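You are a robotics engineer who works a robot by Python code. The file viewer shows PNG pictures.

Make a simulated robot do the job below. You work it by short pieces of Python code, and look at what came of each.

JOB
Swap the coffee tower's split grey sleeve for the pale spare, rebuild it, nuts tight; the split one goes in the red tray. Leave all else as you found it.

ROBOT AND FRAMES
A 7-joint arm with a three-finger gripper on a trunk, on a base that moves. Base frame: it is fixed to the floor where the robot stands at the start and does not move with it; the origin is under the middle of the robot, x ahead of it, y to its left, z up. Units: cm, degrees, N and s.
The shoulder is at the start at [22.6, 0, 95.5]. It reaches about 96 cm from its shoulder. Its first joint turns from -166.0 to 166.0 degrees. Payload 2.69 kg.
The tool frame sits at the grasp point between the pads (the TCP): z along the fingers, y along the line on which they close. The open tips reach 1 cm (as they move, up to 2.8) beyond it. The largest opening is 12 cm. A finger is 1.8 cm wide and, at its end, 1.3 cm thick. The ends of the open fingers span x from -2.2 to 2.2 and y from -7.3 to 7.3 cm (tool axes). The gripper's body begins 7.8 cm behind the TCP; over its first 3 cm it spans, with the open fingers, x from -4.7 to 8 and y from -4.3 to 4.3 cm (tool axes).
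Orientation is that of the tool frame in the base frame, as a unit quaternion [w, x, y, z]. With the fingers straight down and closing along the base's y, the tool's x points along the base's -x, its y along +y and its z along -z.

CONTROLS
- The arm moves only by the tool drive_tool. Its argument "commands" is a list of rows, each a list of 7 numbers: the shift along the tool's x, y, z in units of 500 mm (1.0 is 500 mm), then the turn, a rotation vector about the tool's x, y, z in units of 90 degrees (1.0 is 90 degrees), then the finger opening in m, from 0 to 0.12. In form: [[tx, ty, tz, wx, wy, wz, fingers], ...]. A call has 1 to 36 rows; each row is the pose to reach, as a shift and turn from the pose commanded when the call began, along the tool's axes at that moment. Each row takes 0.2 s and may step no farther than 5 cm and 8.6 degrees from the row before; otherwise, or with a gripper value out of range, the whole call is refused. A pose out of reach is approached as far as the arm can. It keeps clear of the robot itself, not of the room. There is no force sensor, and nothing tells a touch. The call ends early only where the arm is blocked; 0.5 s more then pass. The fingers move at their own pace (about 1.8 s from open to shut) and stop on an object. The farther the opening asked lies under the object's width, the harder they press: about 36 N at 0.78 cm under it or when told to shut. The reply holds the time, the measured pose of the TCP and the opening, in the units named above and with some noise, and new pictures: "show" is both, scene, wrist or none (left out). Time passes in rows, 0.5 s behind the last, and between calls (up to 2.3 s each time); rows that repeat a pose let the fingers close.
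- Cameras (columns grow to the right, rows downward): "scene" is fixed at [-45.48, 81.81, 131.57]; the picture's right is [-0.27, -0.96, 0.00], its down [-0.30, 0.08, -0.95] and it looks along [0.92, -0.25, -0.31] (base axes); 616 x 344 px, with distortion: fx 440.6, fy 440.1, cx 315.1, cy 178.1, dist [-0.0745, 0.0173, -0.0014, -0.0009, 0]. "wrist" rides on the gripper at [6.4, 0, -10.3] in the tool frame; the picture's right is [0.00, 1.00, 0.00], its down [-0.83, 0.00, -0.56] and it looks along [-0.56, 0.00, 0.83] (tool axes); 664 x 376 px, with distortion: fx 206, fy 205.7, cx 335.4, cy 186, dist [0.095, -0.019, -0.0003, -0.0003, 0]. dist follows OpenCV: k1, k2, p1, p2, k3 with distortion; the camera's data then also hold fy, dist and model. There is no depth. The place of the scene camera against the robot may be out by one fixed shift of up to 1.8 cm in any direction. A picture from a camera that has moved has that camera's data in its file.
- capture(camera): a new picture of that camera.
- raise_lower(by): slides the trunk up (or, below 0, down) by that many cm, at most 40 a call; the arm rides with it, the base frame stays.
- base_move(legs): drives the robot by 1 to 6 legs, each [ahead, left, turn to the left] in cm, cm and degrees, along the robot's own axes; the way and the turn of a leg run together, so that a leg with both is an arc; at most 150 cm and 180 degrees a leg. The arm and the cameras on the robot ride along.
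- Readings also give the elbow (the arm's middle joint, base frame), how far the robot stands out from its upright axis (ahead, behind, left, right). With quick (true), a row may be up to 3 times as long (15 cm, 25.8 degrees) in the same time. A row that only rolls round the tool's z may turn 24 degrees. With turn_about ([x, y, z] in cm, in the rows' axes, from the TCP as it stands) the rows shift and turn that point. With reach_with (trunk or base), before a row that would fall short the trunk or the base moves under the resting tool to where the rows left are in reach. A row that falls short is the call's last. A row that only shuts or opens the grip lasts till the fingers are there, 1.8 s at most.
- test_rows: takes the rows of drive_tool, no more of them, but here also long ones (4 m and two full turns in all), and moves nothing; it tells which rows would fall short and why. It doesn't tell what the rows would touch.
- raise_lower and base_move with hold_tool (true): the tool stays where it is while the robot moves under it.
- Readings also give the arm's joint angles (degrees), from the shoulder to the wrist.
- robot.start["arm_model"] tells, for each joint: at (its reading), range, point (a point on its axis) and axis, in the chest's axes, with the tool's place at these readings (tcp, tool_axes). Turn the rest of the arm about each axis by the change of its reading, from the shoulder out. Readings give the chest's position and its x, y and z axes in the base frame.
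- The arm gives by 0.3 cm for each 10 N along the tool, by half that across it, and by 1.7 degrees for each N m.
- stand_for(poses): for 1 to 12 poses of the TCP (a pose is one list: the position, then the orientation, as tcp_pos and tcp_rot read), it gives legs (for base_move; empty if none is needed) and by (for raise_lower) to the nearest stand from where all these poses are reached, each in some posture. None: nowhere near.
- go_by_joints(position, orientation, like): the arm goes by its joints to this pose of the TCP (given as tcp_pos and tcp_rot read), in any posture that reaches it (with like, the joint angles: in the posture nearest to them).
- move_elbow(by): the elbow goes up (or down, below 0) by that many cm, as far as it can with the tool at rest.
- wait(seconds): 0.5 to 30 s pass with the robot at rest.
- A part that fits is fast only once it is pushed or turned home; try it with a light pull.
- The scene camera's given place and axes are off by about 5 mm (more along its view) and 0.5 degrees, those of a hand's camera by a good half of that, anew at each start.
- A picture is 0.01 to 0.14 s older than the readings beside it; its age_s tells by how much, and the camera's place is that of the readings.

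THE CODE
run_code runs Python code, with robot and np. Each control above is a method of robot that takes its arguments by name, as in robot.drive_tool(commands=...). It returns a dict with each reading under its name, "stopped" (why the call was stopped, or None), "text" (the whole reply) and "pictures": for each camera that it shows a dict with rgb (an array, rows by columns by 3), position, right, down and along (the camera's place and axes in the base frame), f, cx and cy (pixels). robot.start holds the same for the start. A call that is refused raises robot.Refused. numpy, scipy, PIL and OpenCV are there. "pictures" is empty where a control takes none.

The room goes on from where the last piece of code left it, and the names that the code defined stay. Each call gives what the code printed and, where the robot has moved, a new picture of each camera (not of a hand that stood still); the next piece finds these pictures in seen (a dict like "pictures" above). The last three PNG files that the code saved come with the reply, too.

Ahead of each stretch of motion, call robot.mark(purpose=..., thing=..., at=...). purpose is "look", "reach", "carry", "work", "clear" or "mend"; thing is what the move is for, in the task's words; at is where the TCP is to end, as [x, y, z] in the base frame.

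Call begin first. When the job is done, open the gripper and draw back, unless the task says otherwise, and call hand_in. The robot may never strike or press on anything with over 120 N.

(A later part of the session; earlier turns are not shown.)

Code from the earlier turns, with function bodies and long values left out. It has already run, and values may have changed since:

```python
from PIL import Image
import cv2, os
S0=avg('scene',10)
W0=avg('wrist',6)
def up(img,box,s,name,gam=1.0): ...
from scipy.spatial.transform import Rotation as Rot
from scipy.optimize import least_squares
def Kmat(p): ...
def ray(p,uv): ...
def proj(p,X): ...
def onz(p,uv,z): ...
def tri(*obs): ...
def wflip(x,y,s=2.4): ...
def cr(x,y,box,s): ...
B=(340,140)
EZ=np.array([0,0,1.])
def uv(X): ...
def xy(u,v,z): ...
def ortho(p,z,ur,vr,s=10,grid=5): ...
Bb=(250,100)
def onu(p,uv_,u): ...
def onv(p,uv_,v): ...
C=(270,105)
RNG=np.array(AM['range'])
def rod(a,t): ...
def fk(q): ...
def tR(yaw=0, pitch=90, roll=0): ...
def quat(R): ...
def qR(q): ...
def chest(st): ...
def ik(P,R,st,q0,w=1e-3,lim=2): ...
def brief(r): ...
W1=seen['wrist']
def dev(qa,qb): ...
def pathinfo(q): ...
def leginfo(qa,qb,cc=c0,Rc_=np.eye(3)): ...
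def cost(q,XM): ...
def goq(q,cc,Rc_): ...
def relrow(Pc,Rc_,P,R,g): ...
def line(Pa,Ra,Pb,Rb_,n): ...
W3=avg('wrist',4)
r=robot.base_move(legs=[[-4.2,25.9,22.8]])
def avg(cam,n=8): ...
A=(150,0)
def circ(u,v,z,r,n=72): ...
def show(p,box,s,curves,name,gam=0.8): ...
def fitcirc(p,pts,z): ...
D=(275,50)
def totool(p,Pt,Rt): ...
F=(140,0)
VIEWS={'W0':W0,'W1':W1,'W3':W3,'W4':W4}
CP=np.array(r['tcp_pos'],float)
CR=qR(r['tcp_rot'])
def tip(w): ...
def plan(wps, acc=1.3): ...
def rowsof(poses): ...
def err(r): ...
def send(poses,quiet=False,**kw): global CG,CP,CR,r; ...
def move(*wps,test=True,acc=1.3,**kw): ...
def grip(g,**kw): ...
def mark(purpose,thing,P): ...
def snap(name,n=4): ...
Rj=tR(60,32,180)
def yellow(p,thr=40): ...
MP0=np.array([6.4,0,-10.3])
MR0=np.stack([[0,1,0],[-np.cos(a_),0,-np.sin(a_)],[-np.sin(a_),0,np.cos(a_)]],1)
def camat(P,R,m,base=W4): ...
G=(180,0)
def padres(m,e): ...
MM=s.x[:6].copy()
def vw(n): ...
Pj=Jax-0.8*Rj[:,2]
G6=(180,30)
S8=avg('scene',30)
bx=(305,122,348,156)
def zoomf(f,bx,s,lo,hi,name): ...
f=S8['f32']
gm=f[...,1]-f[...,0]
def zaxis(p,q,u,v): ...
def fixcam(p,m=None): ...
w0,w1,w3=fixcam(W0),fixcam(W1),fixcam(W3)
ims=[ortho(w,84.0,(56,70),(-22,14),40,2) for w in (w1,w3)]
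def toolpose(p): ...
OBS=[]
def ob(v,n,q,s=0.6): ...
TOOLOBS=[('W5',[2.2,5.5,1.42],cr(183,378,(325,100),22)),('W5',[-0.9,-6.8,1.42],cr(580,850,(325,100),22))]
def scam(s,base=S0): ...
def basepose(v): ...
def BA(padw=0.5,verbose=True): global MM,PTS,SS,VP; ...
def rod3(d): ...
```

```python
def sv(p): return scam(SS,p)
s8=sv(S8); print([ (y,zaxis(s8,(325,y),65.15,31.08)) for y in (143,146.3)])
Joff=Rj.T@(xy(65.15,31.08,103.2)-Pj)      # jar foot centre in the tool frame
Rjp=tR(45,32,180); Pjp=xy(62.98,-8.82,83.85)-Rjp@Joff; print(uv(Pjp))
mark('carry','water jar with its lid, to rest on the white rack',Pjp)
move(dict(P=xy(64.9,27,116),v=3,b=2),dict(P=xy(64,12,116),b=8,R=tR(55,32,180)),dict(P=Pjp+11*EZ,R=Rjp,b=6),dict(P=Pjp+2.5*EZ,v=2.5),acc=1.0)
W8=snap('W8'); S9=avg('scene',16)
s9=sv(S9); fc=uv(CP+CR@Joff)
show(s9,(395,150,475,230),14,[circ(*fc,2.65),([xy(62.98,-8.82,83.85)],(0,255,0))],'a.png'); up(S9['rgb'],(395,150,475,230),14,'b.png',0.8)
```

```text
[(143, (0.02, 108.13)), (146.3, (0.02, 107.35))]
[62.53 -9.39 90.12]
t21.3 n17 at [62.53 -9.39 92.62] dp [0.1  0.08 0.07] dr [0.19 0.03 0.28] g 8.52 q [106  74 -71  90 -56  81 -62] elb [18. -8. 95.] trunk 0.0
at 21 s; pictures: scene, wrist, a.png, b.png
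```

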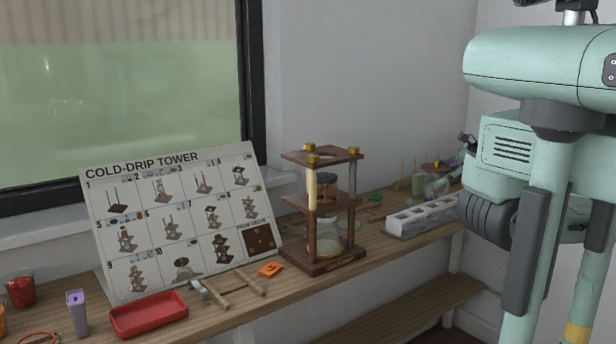

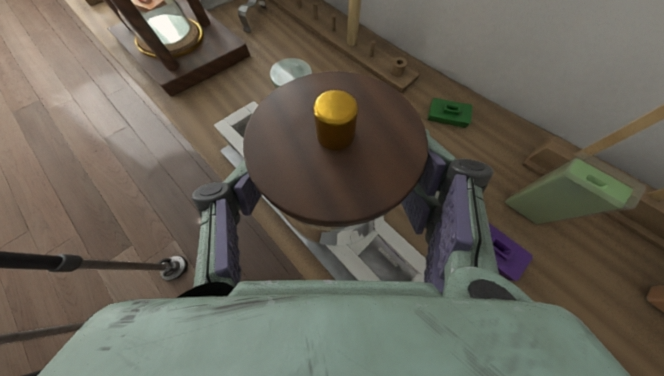

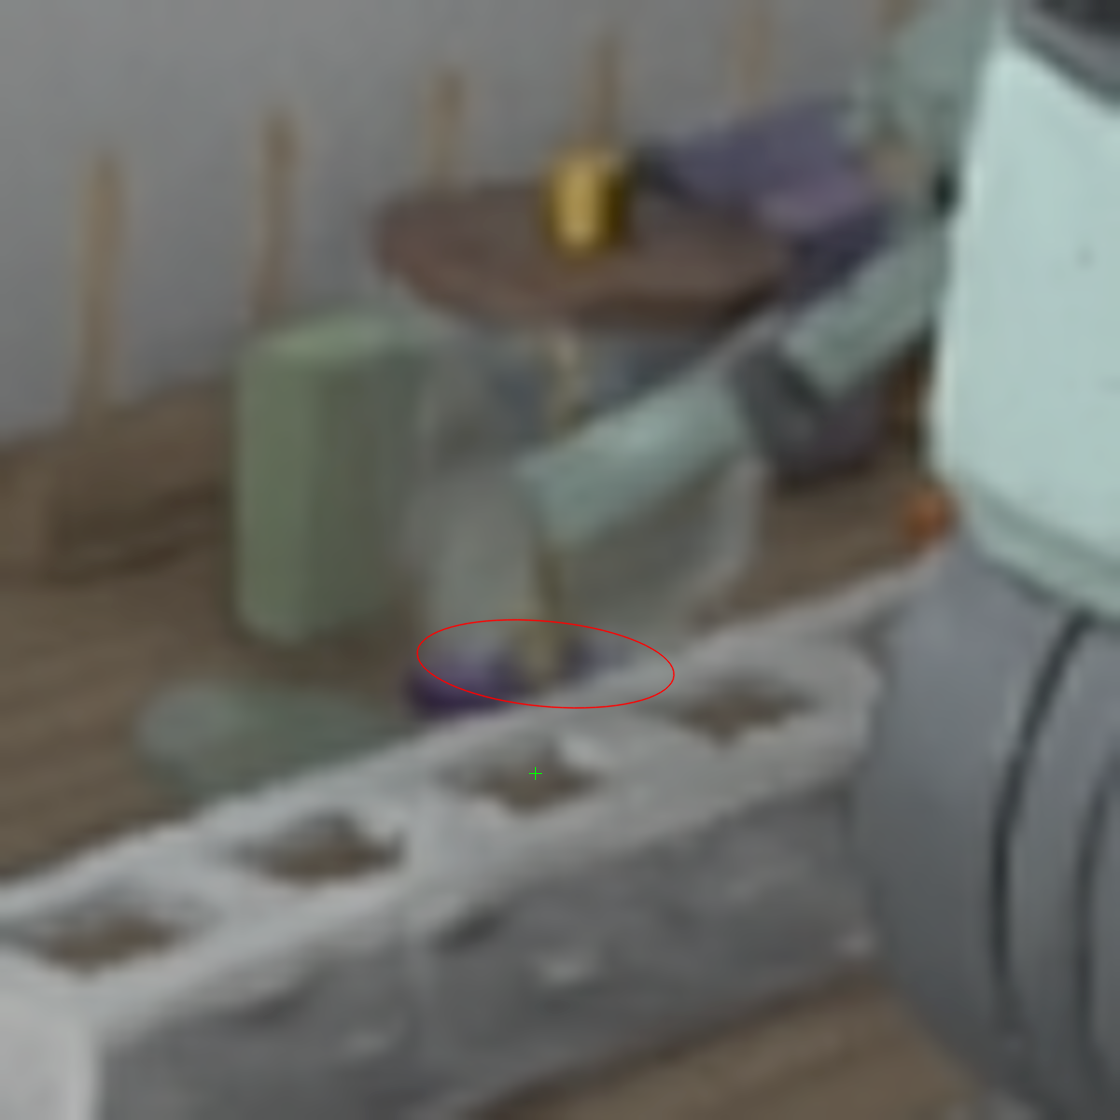

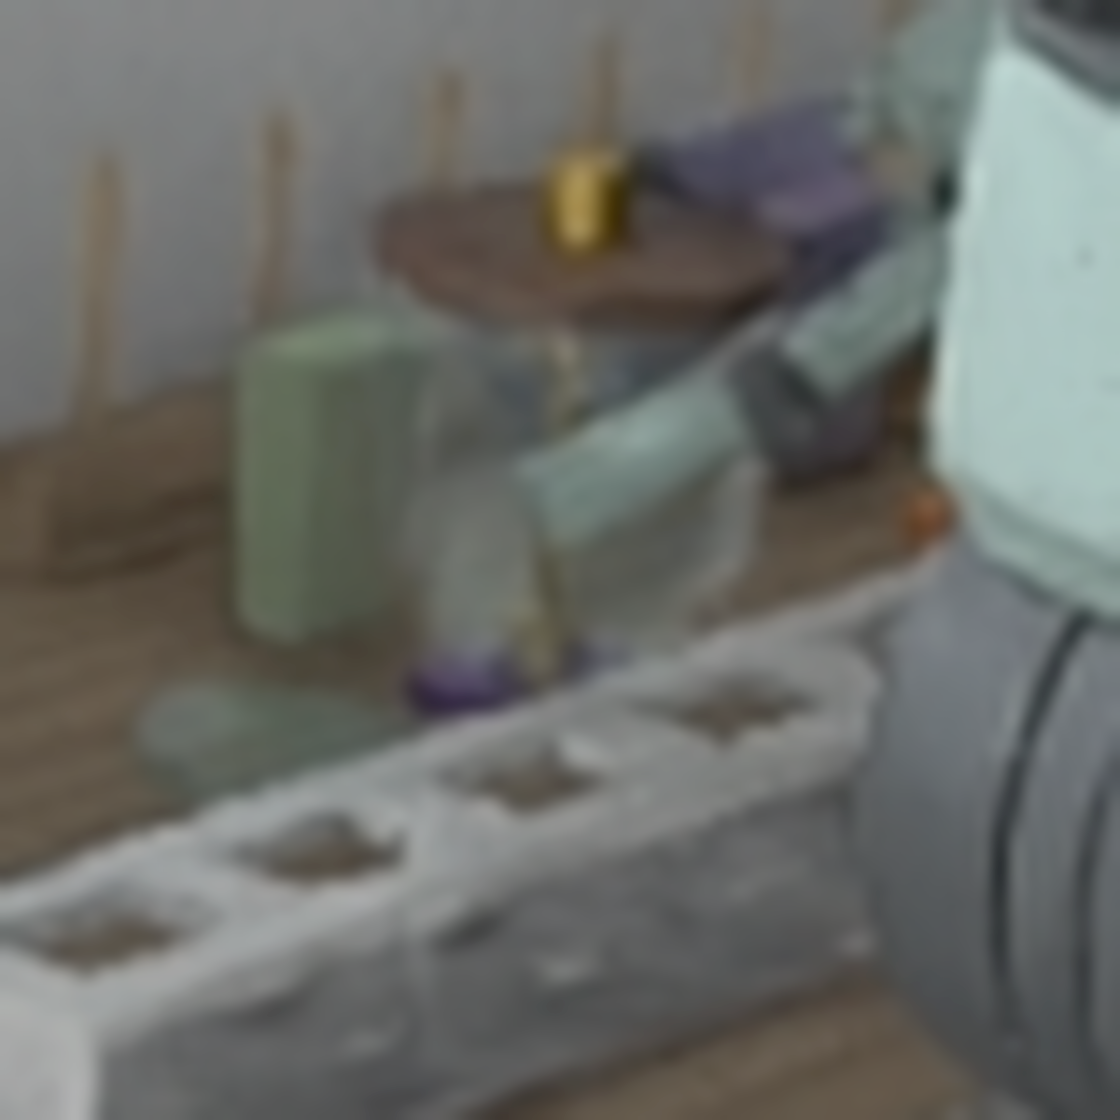

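```python
def track(a,b,box,init=(0,0)):
    x0,y0,x1,y1=box; A_=cv2.GaussianBlur(a['f32'].mean(2),(0,0),.7); B_=cv2.GaussianBlur(b['f32'].mean(2),(0,0),.7)
    M=np.float32([[1,0,x0+init[0]],[0,1,y0+init[1]]])
    cc,M=cv2.findTransformECC(A_[y0:y1,x0:x1].copy(),B_,M,cv2.MOTION_TRANSLATION,(3,100,1e-5),None,1)
    return np.array([M[0,2]-x0,M[1,2]-y0]),round(cc,3)
def wcam(p): return camat(*basepose_(p),MM,p)
def basepose_(p):
    P,R=toolpose(p); return (P+p['CP']+p['tcp'])/3,R
def ccam(p): return camat(p['CP'],p['CR'],MM,p)
def benchfit(a,b,boxes,z=79.3,Pa=None):
    # real shift of the hand between two wrist pictures, from flat texture at height z
    ca=ccam(a); g=lambda p:cv2.GaussianBlur(p['f32'].mean(2),(0,0),.8)
    A_,B_=g(a),g(b); px=np.array([(x,y) for bx in boxes for x in range(bx[0],bx[2],2) for y in range(bx[1],bx[3],2)],float)
    n=cv2.undistortPoints(px.reshape(-1,1,2),Kmat(ca),ca['dist']).reshape(-1,2); d=n[:,:1]*ca['right']+n[:,1:]*ca['down']+ca['along']
    X=ca['position']+d*((z-ca['position'][2])/d[:,2])[:,None]; Ia=A_[px[:,1].astype(int),px[:,0].astype(int)]
    from scipy.ndimage import map_coordinates
    def f(x):
        q=proj(camat(b['CP']+x[:3],rod3(x[3:6])@b['CR'],MM,b),X); Ib=map_coordinates(B_,[q[:,1],q[:,0]],order=1,mode='nearest')
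        return np.r_[Ib*(1+x[6])+x[7]*10-Ia,x[3:6]*60]
    s=least_squares(f,np.zeros(8),loss='soft_l1',f_scale=2,diff_step=None,x_scale=.1); return uv(s.x[:3]),uv(s.x[3:6]),round(float(np.std(s.fun)),2)
w8=wcam(W8); print('hole4 corner check',uv(onz(w8,(383,232),83.85)))
move(dict(P=Pjp-0.12*EZ,v=0.8))
W9=snap('W9',6); S10=avg('scene',16)
d,cc=track(S9,S10,(425,158,455,172),(-1,8)); ex=proj(s9,xy(62.98,-8.82,93.0))[0]-proj(s9,xy(62.98,-8.82,95.62))[0]; print('lid moved',d,cc,'expected',ex)
print('lid in hand',track(W8,W9,(300,80,370,160)))
print(benchfit(W8,W9,[(180,95,225,120),(250,35,330,55),(420,130,500,155),(480,100,520,140)]))
up(S10['rgb'],(395,150,475,230),14,'b.png',0.8)
```

```text
hole4 corner check [ 64.76 -13.54  83.85]
t22.6 n4 at [62.53 -9.39 90.  ] dp [ 0.06  0.08 -0.03] dr [0.19 0.03 0.28] g 8.52 q [106  71 -72  90 -57  80 -63] elb [17. -8. 93.] trunk 0.0
lid moved [-1.08  8.46] 0.911 expected [-0.77  8.64]
lid in hand (array([-0.  ,  0.07], dtype=float32), 1.0)
(array([ 0.05, -0.06, -0.  ]), array([-0.01, -0.03, -0.02]), 7.83)
at 23 s; pictures: scene, wrist, b.png
```

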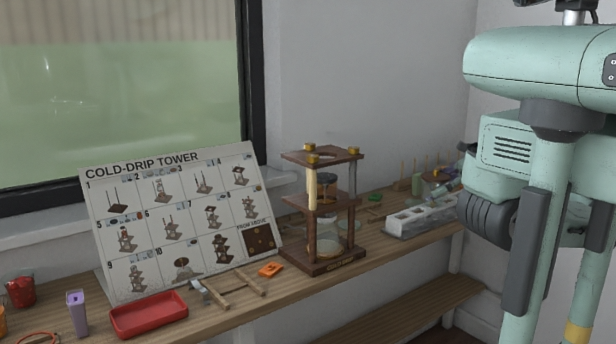

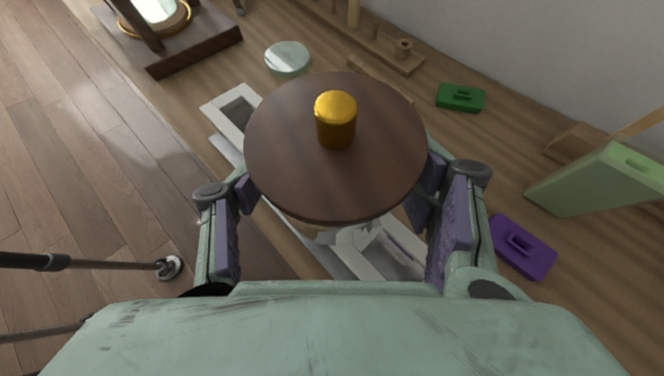

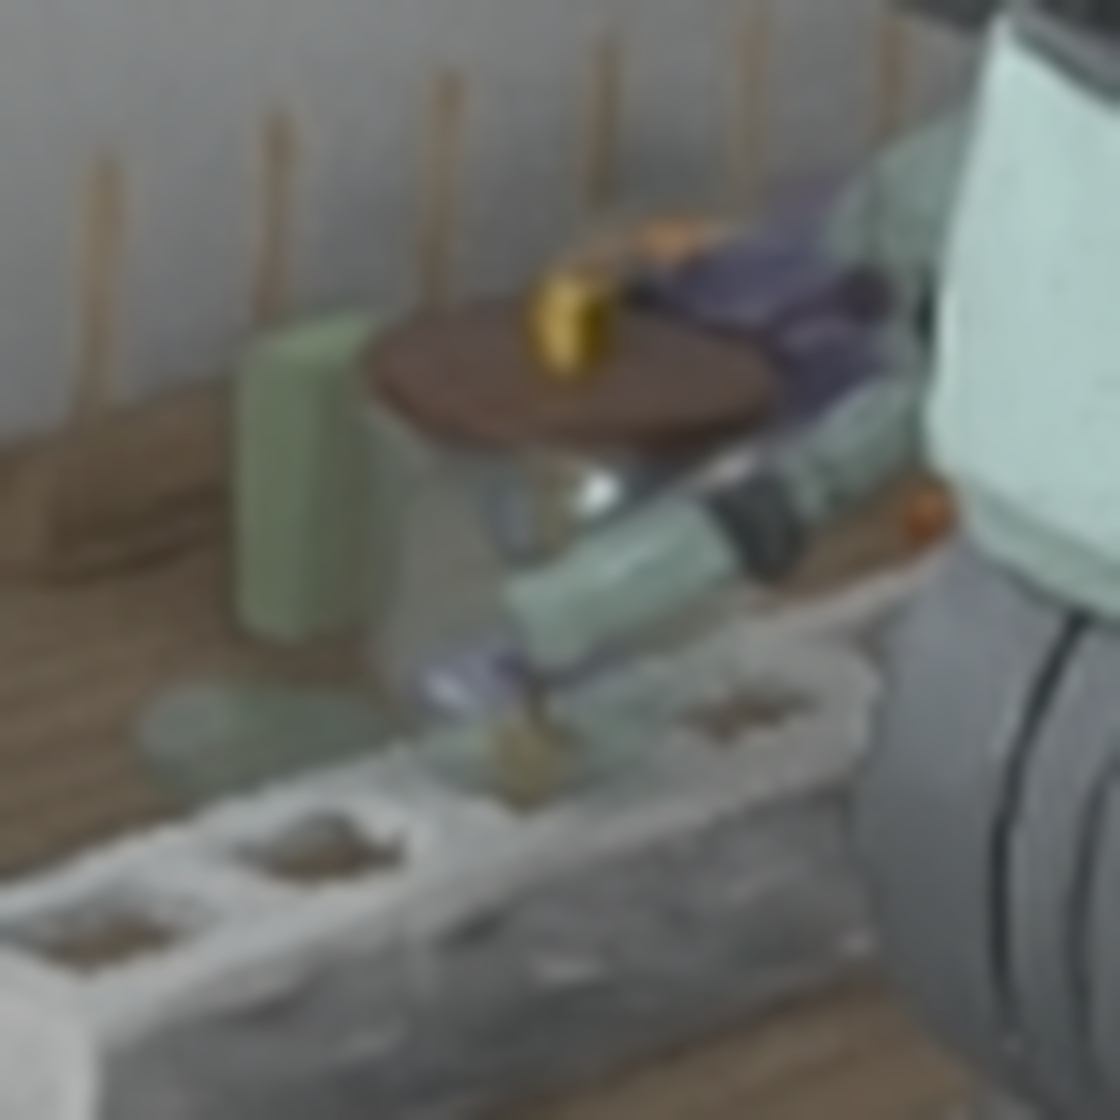

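```python
move(dict(P=CP-0.25*EZ,v=0.5),test=False)
W10=snap('W10',6); S11=avg('scene',16)
d,cc=track(S10,S11,(425,167,455,181),(0,.5)); ex=proj(s9,xy(62.98,-8.82,92.75))[0]-proj(s9,xy(62.98,-8.82,93))[0]; print('lid moved',d,cc,'expected',ex)
print('lid in hand',track(W9,W10,(300,80,370,160)))
print(benchfit(W9,W10,[(140,45,240,85),(260,35,330,70),(430,80,500,125),(490,215,560,280)]))
print('rack moved',track(S10,S11,(385,205,415,238)))
```

```text
t23.0 n1 at [62.53 -9.39 89.75] dp [-0.16  0.02  0.16] dr [ 0.17 -0.08  0.12] g 8.52 q [106  71 -72  90 -57  80 -63] elb [17. -8. 93.] trunk 0.0
lid moved [0.01 0.31] 0.971 expected [-0.07  0.82]
lid in hand (array([ 0.09, -0.02], dtype=float32), 1.0)
(array([-0.  ,  0.  ,  0.21]), array([ 0.06, -0.04, -0.  ]), 1.78)
rack moved (array([ 0.01, -0.01], dtype=float32), 1.0)
at 23 s; pictures: scene, wrist
```

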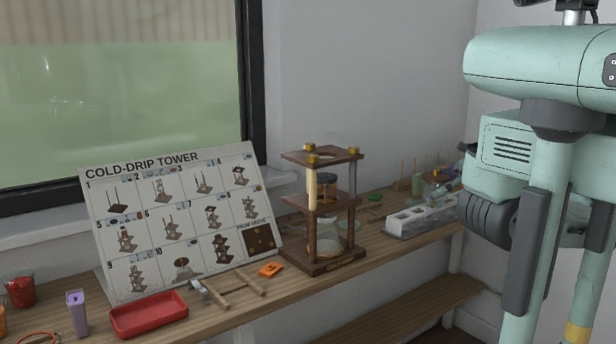

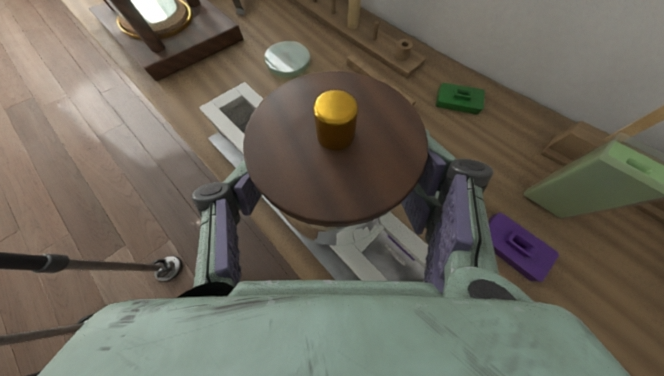

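```python
Pjp_c=CP+0.2*EZ
mark('clear','water jar with its lid',Pjp_c-7*Rjp[:,2])
send([(CP+0.15*EZ,CR,10.2)]*2)
W11=snap('W11',4); S12=avg('scene',8)
print('lid moved',track(S11,S12,(425,167,445,181)),'in hand',track(W10,W11,(300,80,370,160)))
up(S12['rgb'],(395,150,475,230),14,'b.png',0.8)
```

```text
t23.5 n2 at [62.53 -9.39 89.9 ] dp [-0.09  0.1  -0.03] dr [ 0.17 -0.08  0.12] g 10.23 q [106  71 -72  90 -57  80 -64] elb [18. -7. 93.] trunk 0.0
lid moved (array([ 0.05, -0.27], dtype=float32), 0.963) in hand (array([-0.09, -2.15], dtype=float32), 0.998)
at 24 s; pictures: scene, wrist, b.png
```

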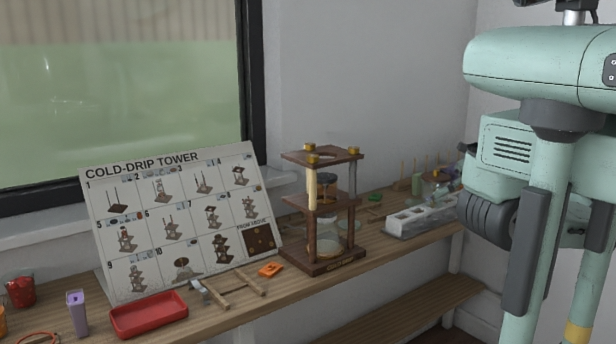

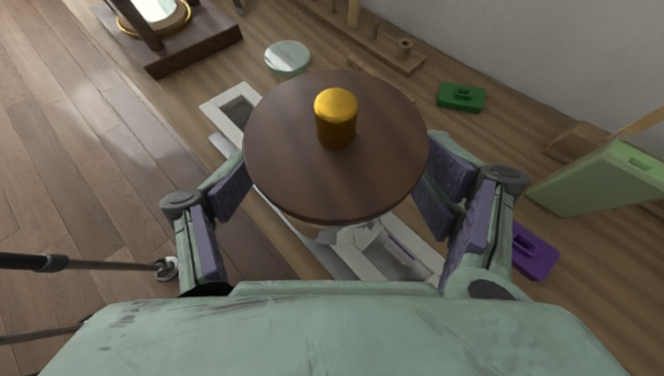

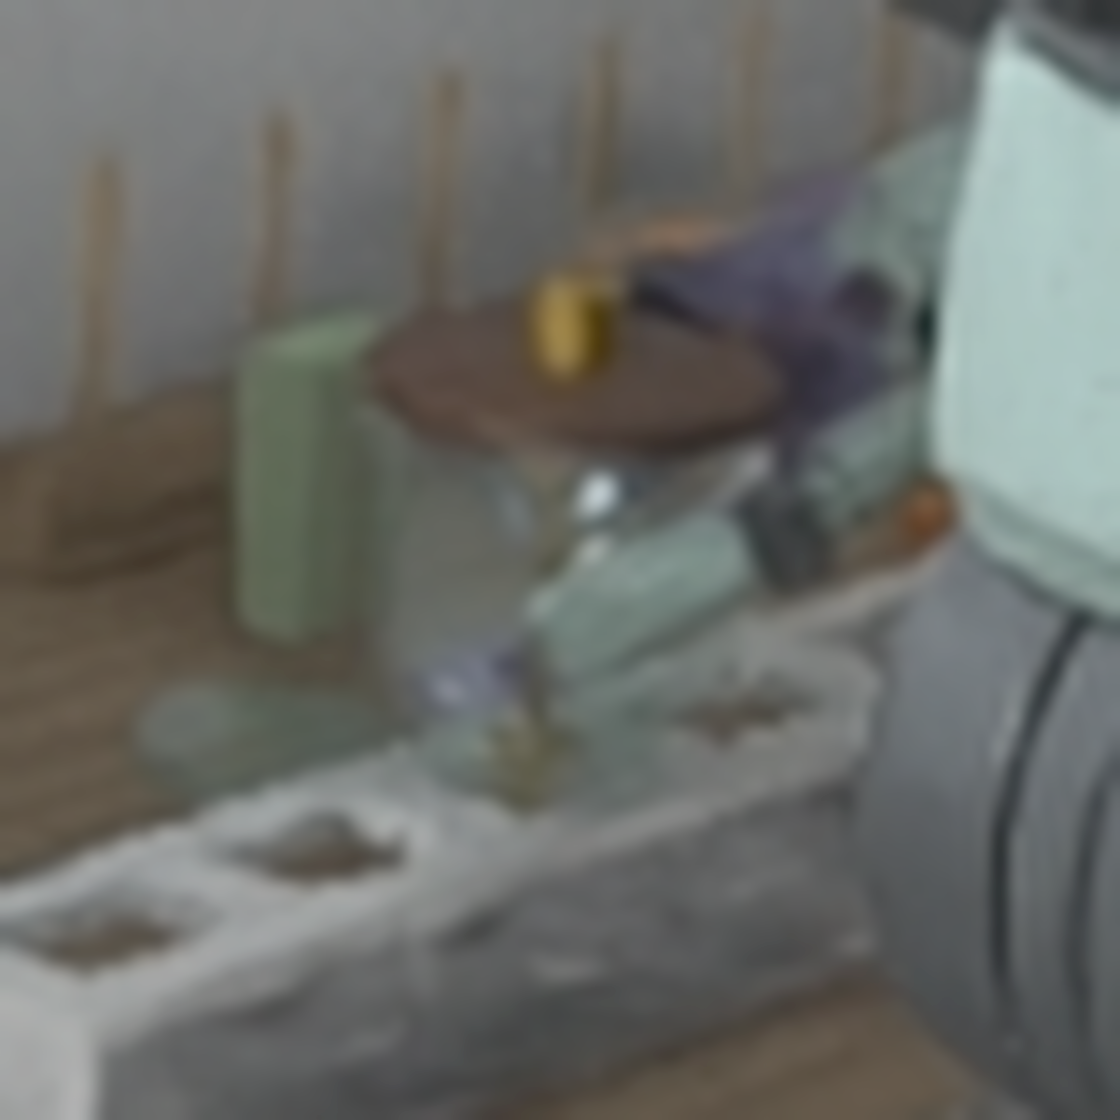

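```python
JARP=(CP.copy(),CR.copy())
def curstand():
    return np.array(r['chest position']),np.array(r['chest axes']).T
def simq(poses,q=None):
    # follow poses with least joint motion, as a guess of the arm's own choice
    cc,Rc_=curstand(); q=np.array(r['joint angles'] if q is None else q,float); out=[]
    for P,R,*_ in poses:
        Pl=Rc_.T@(P-cc); Rl=Rc_.T@R
        for it in range(6):
            p,Rr,pts,axs=fk(q); e=np.r_[Pl-p,20*Rot.from_matrix(Rl@Rr.T).as_rotvec()]
            J=np.vstack([np.cross(axs,p-pts).T,20*axs.T]); free=np.ones(7,bool)
            for k in range(3):
                dq=np.zeros(7); dq[free]=np.degrees(np.linalg.pinv(J[:,free],1e-4)@e); bad=((q+dq<RNG[:,0])|(q+dq>RNG[:,1]))&free
                if not bad.any(): break
                free&=~bad
            q=q+dq
        out.append((q.copy(),np.array([uv(Rc_@x+cc) for x in fk(q)[2]]),np.linalg.norm(e)))
    return out
def Rd(roll): return tR(0,90,roll)
ROD={'FR':PTS['rodFR'].copy(),'FL':PTS['rodFL'].copy(),'B':PTS['rodB'].copy()}
Ph=ROD['FR'].copy(); Ph[2]=111.5
back=CP-3.5*Rjp[:,2]+5*EZ
wps=[dict(P=back,b=3,v=2.5),dict(P=xy(60.5,-4,106),R=tR(45,55,180+45),b=5),dict(P=xy(61.5,12,113),R=tR(45,82,180+110),g=4.6,b=5),dict(P=Ph,R=tR(45,90,180+150))]
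ps=plan(wps); sq=simq(ps)
for i in range(0,len(ps),3): print(uv(ps[i][0]),np.round(sq[i][0]),np.round(sq[i][1][3]),round(sq[i][2],2))
print(len(ps),np.round(sq[-1][0]))
mark('reach','front right brass nut',Ph-3*EZ)
move(*wps)
W12=snap('W12',6); up(W12['rgb'],(170,60,500,300),4.5,'a.png',0.85)
```

```text
[62.27 -9.65 90.76] [107.  72. -72.  90. -57.  81. -63.] [17. -8. 94.] 0.0
[ 60.51 -10.48  97.67] [107.  80. -68.  90. -53.  83. -53.] [16. -8. 99.] 0.0
[ 60.47  -7.03 102.26] [109.  92. -70.  97. -51.  81. -24.] [ 16.  -9. 107.] 0.0
[ 60.6   -2.88 106.08] [108. 106. -71. 100. -47.  80.   3.] [ 16.  -7. 115.] 0.0
[ 60.89   2.32 108.76] [108. 120. -71. 105. -43.  77.  31.] [ 17.  -4. 123.] 0.0
[ 61.23   7.75 111.14] [ 99. 120. -64. 105. -49.  89.  67.] [ 23.  -4. 123.] 0.0
[ 61.58  13.9  112.54] [ 88. 124. -63. 104. -48.  96. 100.] [ 28.  -2. 125.] 0.0
[ 61.92  21.37 111.93] [ 76. 124. -63. 105. -50. 101. 136.] [ 34.  -1. 125.] 0.0
[ 62.09  25.13 111.5 ] [ 69. 124. -64. 105. -50. 102. 154.] [ 37.   1. 125.] 0.0
25 [ 69. 124. -64. 105. -50. 102. 154.]
t29.9 n25 at [ 62.09  25.13 111.5 ] dp [0.11 0.22 0.14] dr [-0.   0.  -0.1] g 4.56 q [ 67 122 -63 104 -51 104 156] elb [ 38.   1. 124.] trunk 0.0
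at 30 s; pictures: scene, wrist, a.png
```

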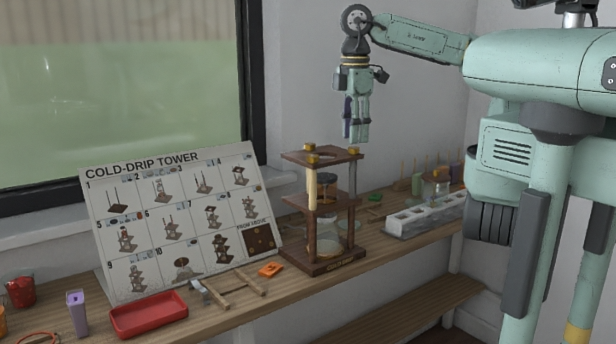

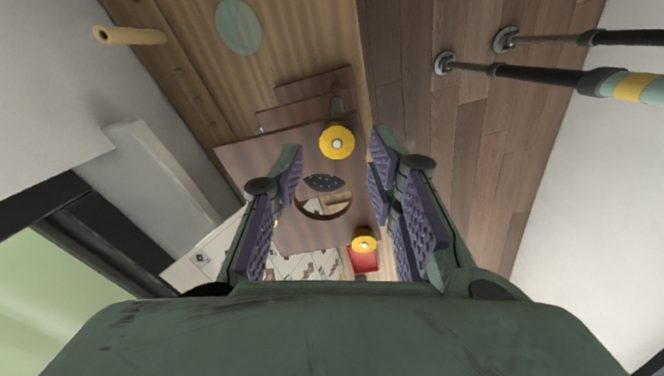

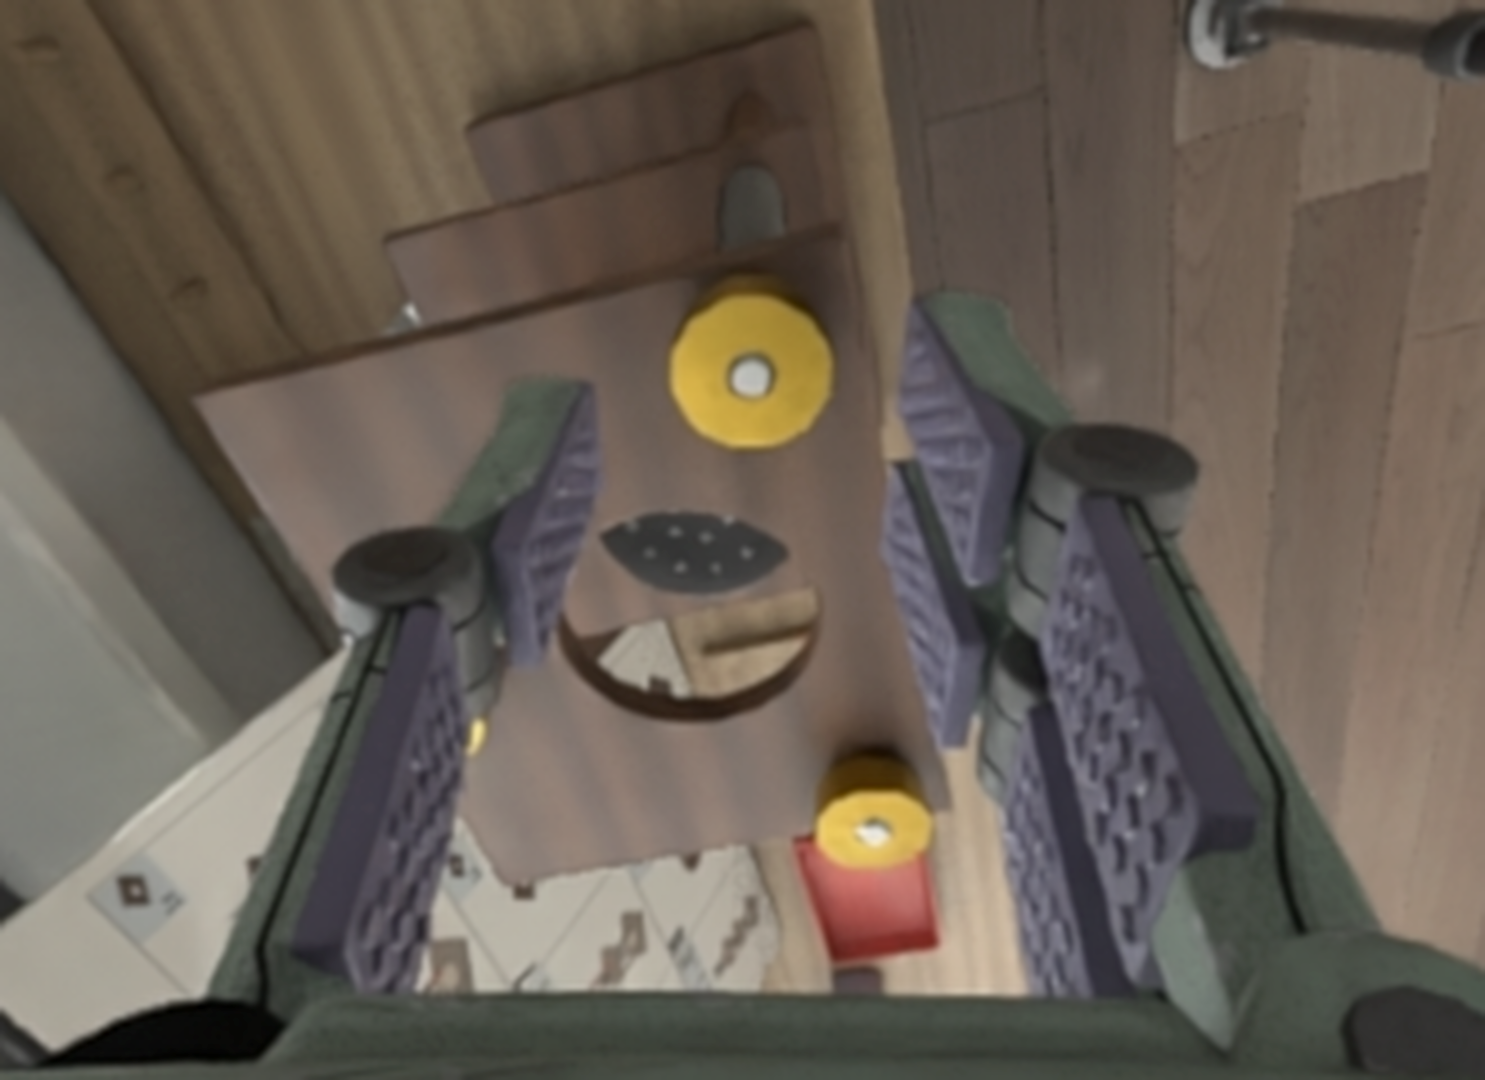

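```python
from scipy.ndimage import map_coordinates
def rodpix(p,guess,rad=6):
    f=p['f32']; x0,y0=int(guess[0]),int(guess[1]); b=f[y0-rad:y0+rad+1,x0-rad:x0+rad+1,2]
    w=np.clip(b-(b.min()+0.55*(b.max()-b.min())),0,0.25*(b.max()-b.min())); yy,xx=np.mgrid[-rad:rad+1,-rad:rad+1]; w=w*(xx**2+yy**2<=rad**2)
    return np.array([x0+(w*xx).sum()/w.sum(),y0+(w*yy).sum()/w.sum()])
G12=(170,60)
qFR=rodpix(W12,cr(751,376,G12,4.5),7); qFL=rodpix(W12,cr(873,832,G12,4.5),4); print(qFR,qFL)
ob('W12','rodFR',qFR,.3); ob('W12','rodFL',qFL,.4)
ob('W12','topBR',cr(193,397,G12,4.5),.5); ob('W4','topBR',cr(1262,892,D,9),.5)
ob('W12','topFR',cr(843,236,G12,4.5),.8); ob('W4','topFR',cr(528,1258,D,9),.8); ob('S','topFR',cr(1032,903,(285,85),13),.6)
ob('W12','topFL',cr(948,808,G12,4.5),.7); ob('S','topFL',cr(368,1045,(285,85),13),.6); ob('W5','topFL',cr(360,575,G,4.5),.8)
ob('W12','topBL',cr(505,883,G12,4.5),.7); ob('S','topBL',cr(118,540,C,11),.6)
ob('W12','midBR',cr(386,240,G12,4.5),.7); ob('W12','disc',(237.5,26),1); ob('W12','spare',(102,35),.8)
ob('W8','disc',(291,72.5),2); 
OBS.pop()
BA()
w12=camat(*VP['W12'],MM,W12); print('pose vs commanded',uv(VP['W12'][0]-W12['CP']))
for v in VP:
    if 'CP' in VIEWS[v]: print(v,uv(VP[v][0]-VIEWS[v]['CP']))
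ct=camat(np.zeros(3),np.eye(3),MM)
def intool(q,z): o,d=ray(ct,q); return o+d*(z-o[2])/d[2]
print('rod in tool',intool(qFR,CP[2]-PTS['rodFR'][2]))
for q,y in [((590,385),-2.28),((603,465),-2.28),((915,300),2.28),((900,405),2.28),((890,465),2.28),((882,550),2.28)]:
    o,d=ray(ct,cr(*q,G12,4.5)); print(o+d*(y-o[1])/d[1])
hole=[cr(*q,G12,4.5) for q in [(558,620),(575,665),(625,708),(690,722),(760,705),(805,662),(820,610),(790,552),(745,520),(685,512),(630,520),(600,540)]]
print('hole',fitcirc(w12,hole,PTS['topBR'][2]))
nt=[cr(*q,G12,4.5) for q in [(670,372),(684,322),(720,297),(762,291),(803,309),(828,345),(833,385),(815,422),(780,446),(738,448),(698,432),(676,402)]]
print('nut',fitcirc(w12,nt,PTS['rodFR'][2]-.1))
```

```text
[336.27 143.68] [363.54 245.15]
mount [-0.16 -0.01 -0.11  0.09 -0.03 -0.15] +- [0.03 0.02 0.07 0.07 0.08 0.08] scene [-0.32  0.72  0.17 -0.1   0.06 -0.1 ] pads [ 0.81  4.7   0.4  -0.06]
baseFR [59.19 22.79 79.12] [0.14 0.17 0.21]
disc [75.   13.69 79.78] [0.1  0.11 0.17]
green [ 80.13 -22.88  86.37] [0.26 0.14 0.24]
h1 [62.93  4.77 83.91] [0.07 0.16 0.17]
h2 [62.94 -2.04 83.86] [0.08 0.14 0.19]
h4 [ 62.9  -15.62  83.81] [0.12 0.1  0.23]
knob [ 65.16  31.12 114.16] [0.04 0.12 0.1 ]
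midBR [72.58 23.69 94.04] [0.1  0.12 0.22]
rodB [ 71.09  31.07 106.93] [0.08 0.12 0.13]
rodFL [ 62.19  37.08 107.02] [0.06 0.11 0.11]
rodFR [ 62.1   25.17 106.93] [0.04 0.07 0.12]
sheet [ 88.37  37.31 105.45] [0.16 0.19 0.15]
spare [87.41 12.17 89.72] [0.09 0.08 0.11]
topBL [ 72.58  38.49 105.27] [0.1  0.16 0.14]
topBR [ 72.46  23.61 105.35] [0.34 0.35 0.61]
topFL [ 60.31  38.52 105.39] [0.08 0.13 0.13]
topFR [ 60.12  23.67 105.46] [0.07 0.08 0.16]
rms 0.429754530619487 []
pose vs commanded [0.09 0.09 0.09]
W12 [0.09 0.09 0.09]
W4 [ 0.04 -0.01  0.  ]
W5 [ 0.12  0.08 -0.02]
W6 [-0.03  0.08  0.06]
W7 [ 0.03  0.07 -0.07]
rod in tool [0.13 0.05 4.57]
[ 0.92 -2.28  2.34]
[-0.6  -2.28  2.78]
[2.21 2.28 2.21]
[0.56 2.28 2.49]
[-0.6   2.28  2.81]
[-2.17  2.28  2.75]
hole [65.08 31.12  2.94  0.04]
nut [62.08 25.15  1.42  0.02]
at 30 s; pictures: none, as the robot has not moved
```

```python
def rolled(R,a): return R@rod(EZ,np.radians(a))
Pn=CP+CR@np.array([0.10,0.05,0]); Pn[2]=108.45
NUT={'FR':Pn.copy()}
move(dict(P=Pn,R=rolled(CR,12),v=1.5))
W13=snap('W13',4); q=rodpix(W13,proj(ct,[0,0,1.55])[0],8); print('open: rod in tool',q,intool(q,1.55))
S13=avg('scene',8)
grip(1.9)
W14=snap('W14',4); q=rodpix(W14,q,8); print('shut: rod in tool',q,intool(q,1.55))
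S14=avg('scene',8); print('tower moved',track(S13,S14,(278,140,335,170)),track(S13,S14,(275,235,370,280)))
mark('work','front right brass nut: unscrew',Pn+1.0*EZ)
move(dict(rv=[0,0,-45],w=12),test=False)
W15=snap('W15',4); q=rodpix(W15,q,8); print('turned: rod in tool',q,intool(q,1.55))
S15=avg('scene',8); print('tower moved',track(S13,S15,(278,140,335,170)),track(S13,S15,(275,235,370,280)))
def pair(ps,bx,s,name,gam=.85):
    Image.fromarray(np.hstack([(255*(cv2.resize(p['rgb'][bx[1]:bx[3],bx[0]:bx[2]],None,fx=s,fy=s,interpolation=cv2.INTER_CUBIC)/255.)**gam).astype(np.uint8) for p in ps])).save(name)
pair([W13,W14,W15],(290,120,385,215),6,'a.png'); pair([S13,S15],(320,115,385,175),11,'b.png')
```

```text
t31.2 n5 at [ 62.01  25.05 108.45] dp [ 0.06 -0.02  0.07] dr [-0.   0.  -0.1] g 4.56 q [ 68 119 -64 109 -53 102 169] elb [ 38.  -0. 122.] trunk 0.0
open: rod in tool [333.62 165.65] [-0.15 -0.13  1.55]
t32.4 n1 at [ 62.01  25.05 108.45] dp [ 0.07 -0.02  0.01] dr [-0.18 -0.19  0.15] g 2.62 q [ 68 119 -64 109 -54 102 169] elb [ 38.  -0. 122.] trunk 0.0
shut: rod in tool [335.34 166.14] [-0.19 -0.01  1.55]
tower moved (array([0.01, 0.02], dtype=float32), 1.0) (array([-0.02, -0.01], dtype=float32), 1.0)
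t34.1 n7 at [ 62.01  25.05 108.45] dp [ 0.08 -0.01  0.01] dr [-0.4   0.1  -0.09] g 2.62 q [ 62 111 -59 109 -59 110 130] elb [ 42.  -1. 118.] trunk 0.0
turned: rod in tool [335.39 165.86] [-0.17 -0.01  1.55]
tower moved (array([0.03, 0.  ], dtype=float32), 0.999) (array([-0.01, -0.03], dtype=float32), 1.0)
at 34 s; pictures: scene, wrist, a.png, b.png
```

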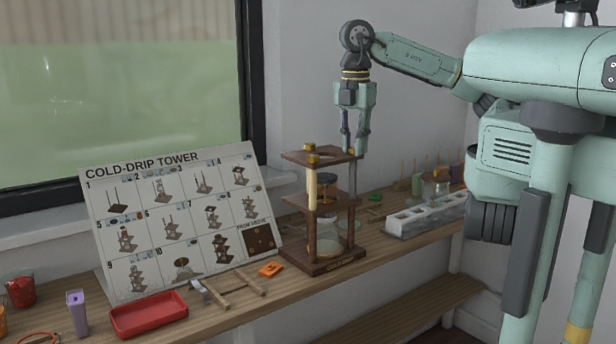

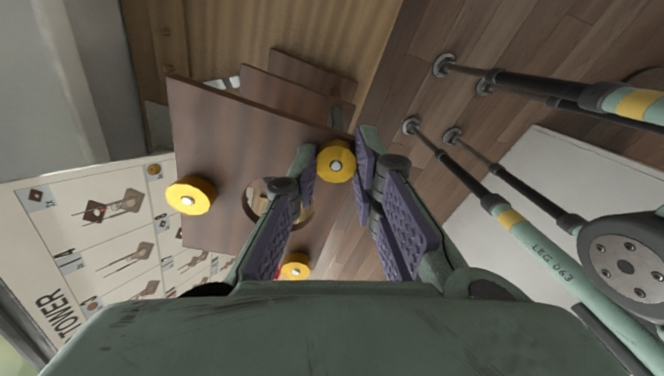

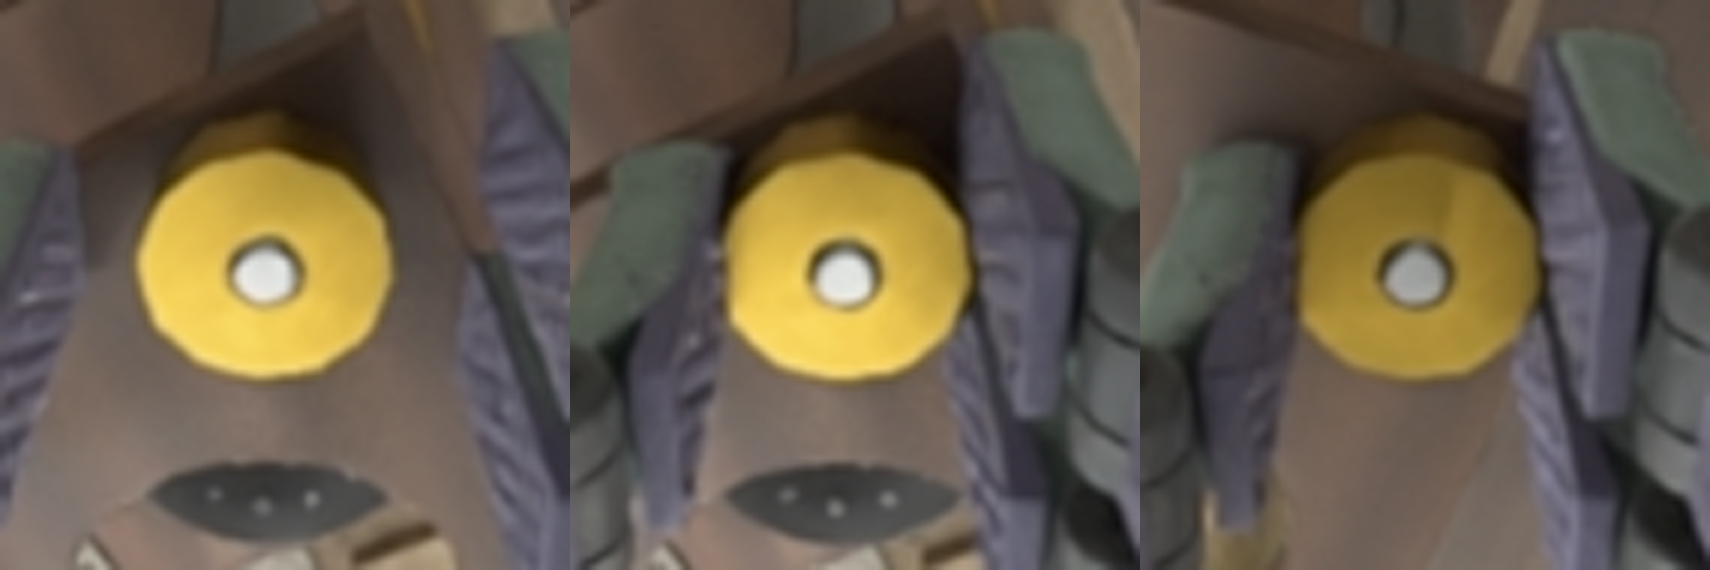

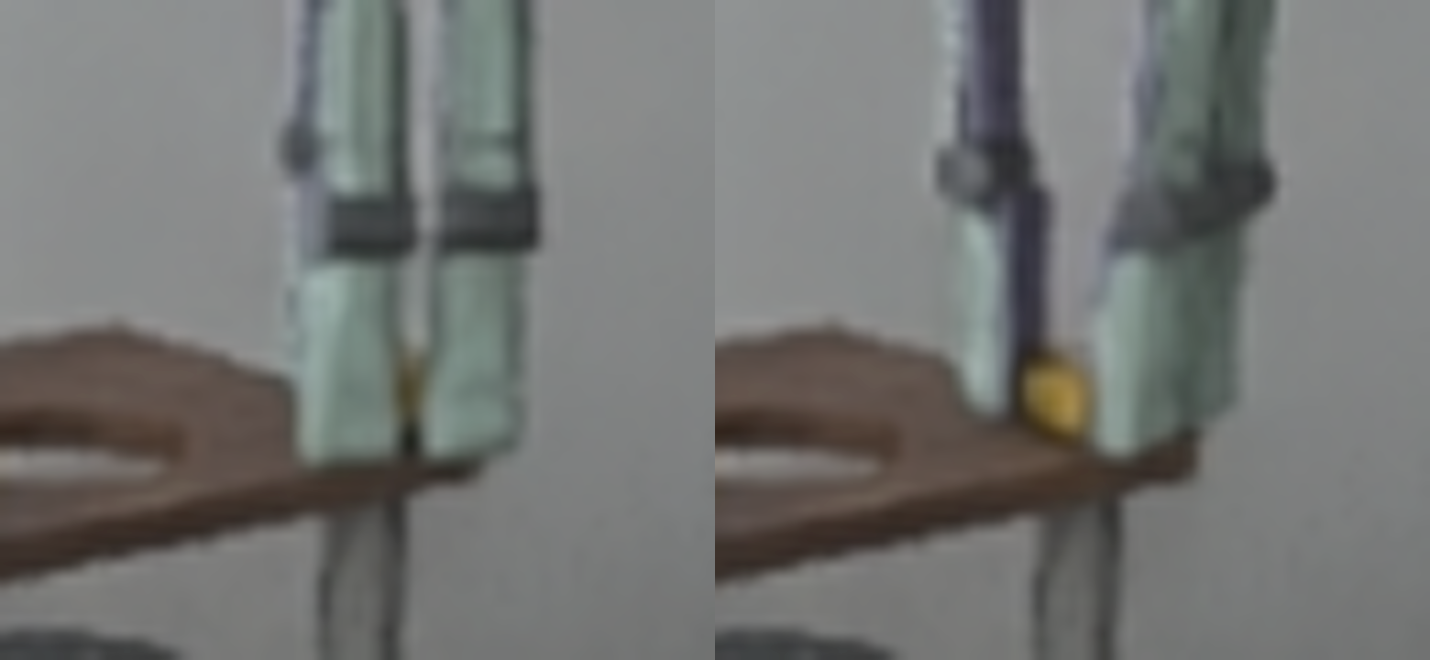

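```python
Pn=NUT['FR']+W13['CR']@np.array([-0.05,-0.1,0]); NUT['FR']=Pn.copy()
move(dict(P=Pn+0.2*EZ,rv=[0,0,-150],w=8.5),test=True) if False else None
ps=plan([dict(P=Pn+0.2*EZ,rv=[0,0,-150],w=22)],1.6); print(len(ps),[np.round(x[0]) for x in simq(ps)][-1])
try: send(ps)
except robot.Refused as e: print('refused',e)
W16=snap('W16',4); q=rodpix(W16,q,8); print('turned: rod in tool',q,intool(q,1.55))
S16=avg('scene',8); print('tower moved',track(S13,S16,(278,140,335,170)),track(S13,S16,(275,235,370,280)))
pair([W14,W15,W16],(290,120,385,215),6,'a.png'); pair([S15,S16],(320,115,385,175),11,'b.png')
```

```text
10 [ 59. 106. -56. 108. -62. 115. -17.]
t36.3 n10 at [ 62.12  25.05 108.65] dp [-0.02  0.   -0.14] dr [-0.2  -0.11 -0.  ] g 2.62 q [ 62 111 -59 108 -59 110 -20] elb [ 42.  -1. 118.] trunk 0.0
turned: rod in tool [334.86 161.32] [ 0.16 -0.04  1.55]
tower moved (array([-0.02,  0.  ], dtype=float32), 0.999) (array([-0.03, -0.01], dtype=float32), 1.0)
at 36 s; pictures: scene, wrist, a.png, b.png
```

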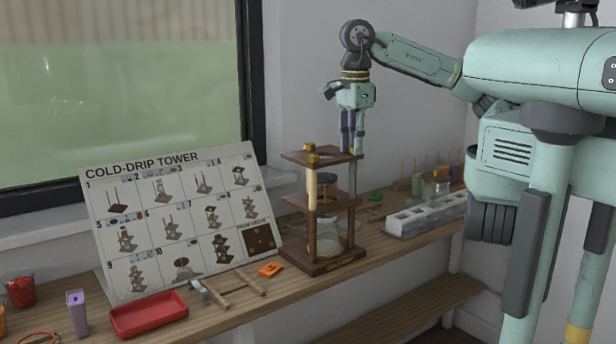

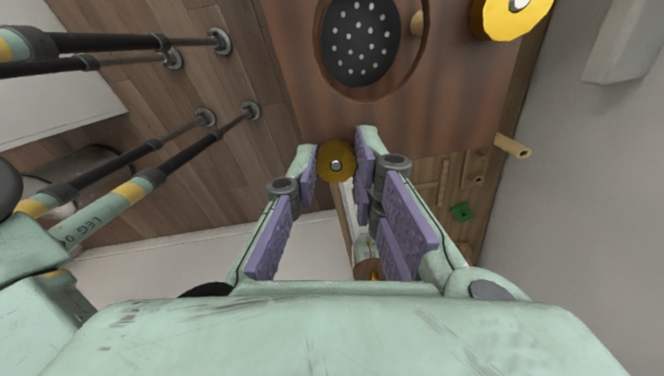

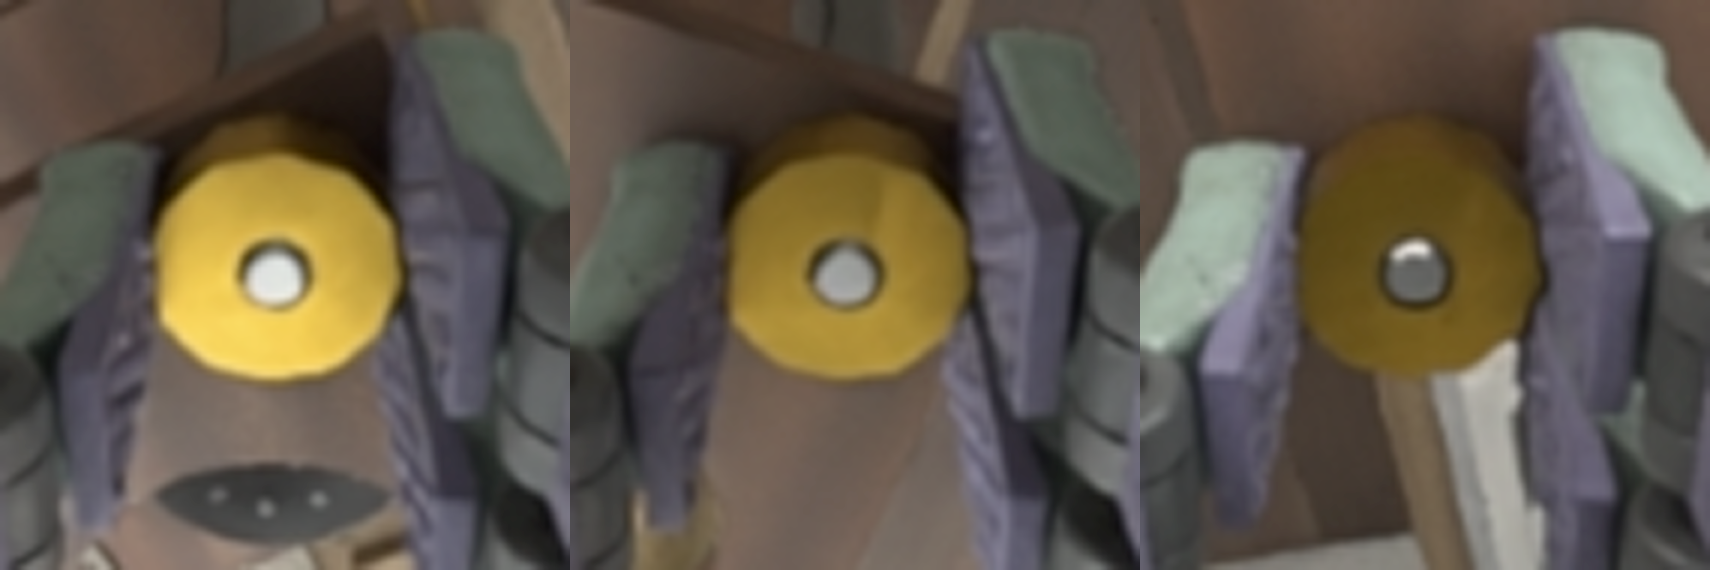

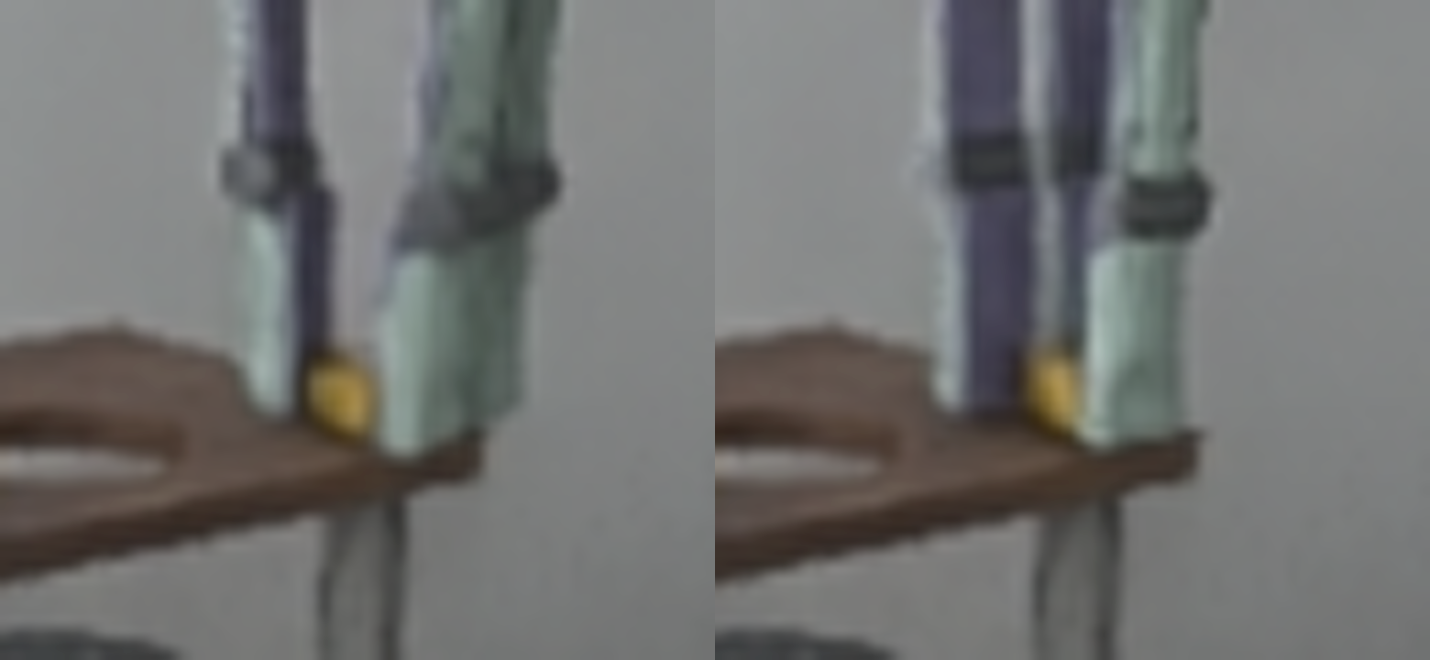

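```python
def roll(a,P=None,w=22,g=None,acc=1.6,**kw):
    d=dict(rv=[0,0,a],w=w)
    if P is not None: d['P']=P
    if g is not None: d['g']=g
    return send(plan([d],acc),**kw)
roll(-148,Pn+0.6*EZ)
W17=snap('W17',4); S17=avg('scene',8); print('tower moved',track(S13,S17,(278,140,335,170)),track(S13,S17,(275,235,370,280)))
pair([W14,W16,W17],(290,120,385,215),6,'a.png'); pair([S13,S17],(320,115,385,175),11,'b.png')
```

```text
t38.8 n10 at [ 62.12  25.05 109.05] dp [ 0.16 -0.15 -0.62] dr [-0.32  0.4  -0.15] g 2.62 q [  60  108  -58  108  -60  113 -167] elb [ 43.  -1. 117.] trunk 0.0
tower moved (array([-0.17, -0.11], dtype=float32), 0.996) (array([ 0.08, -0.22], dtype=float32), 0.996)
at 39 s; pictures: scene, wrist, a.png, b.png
```

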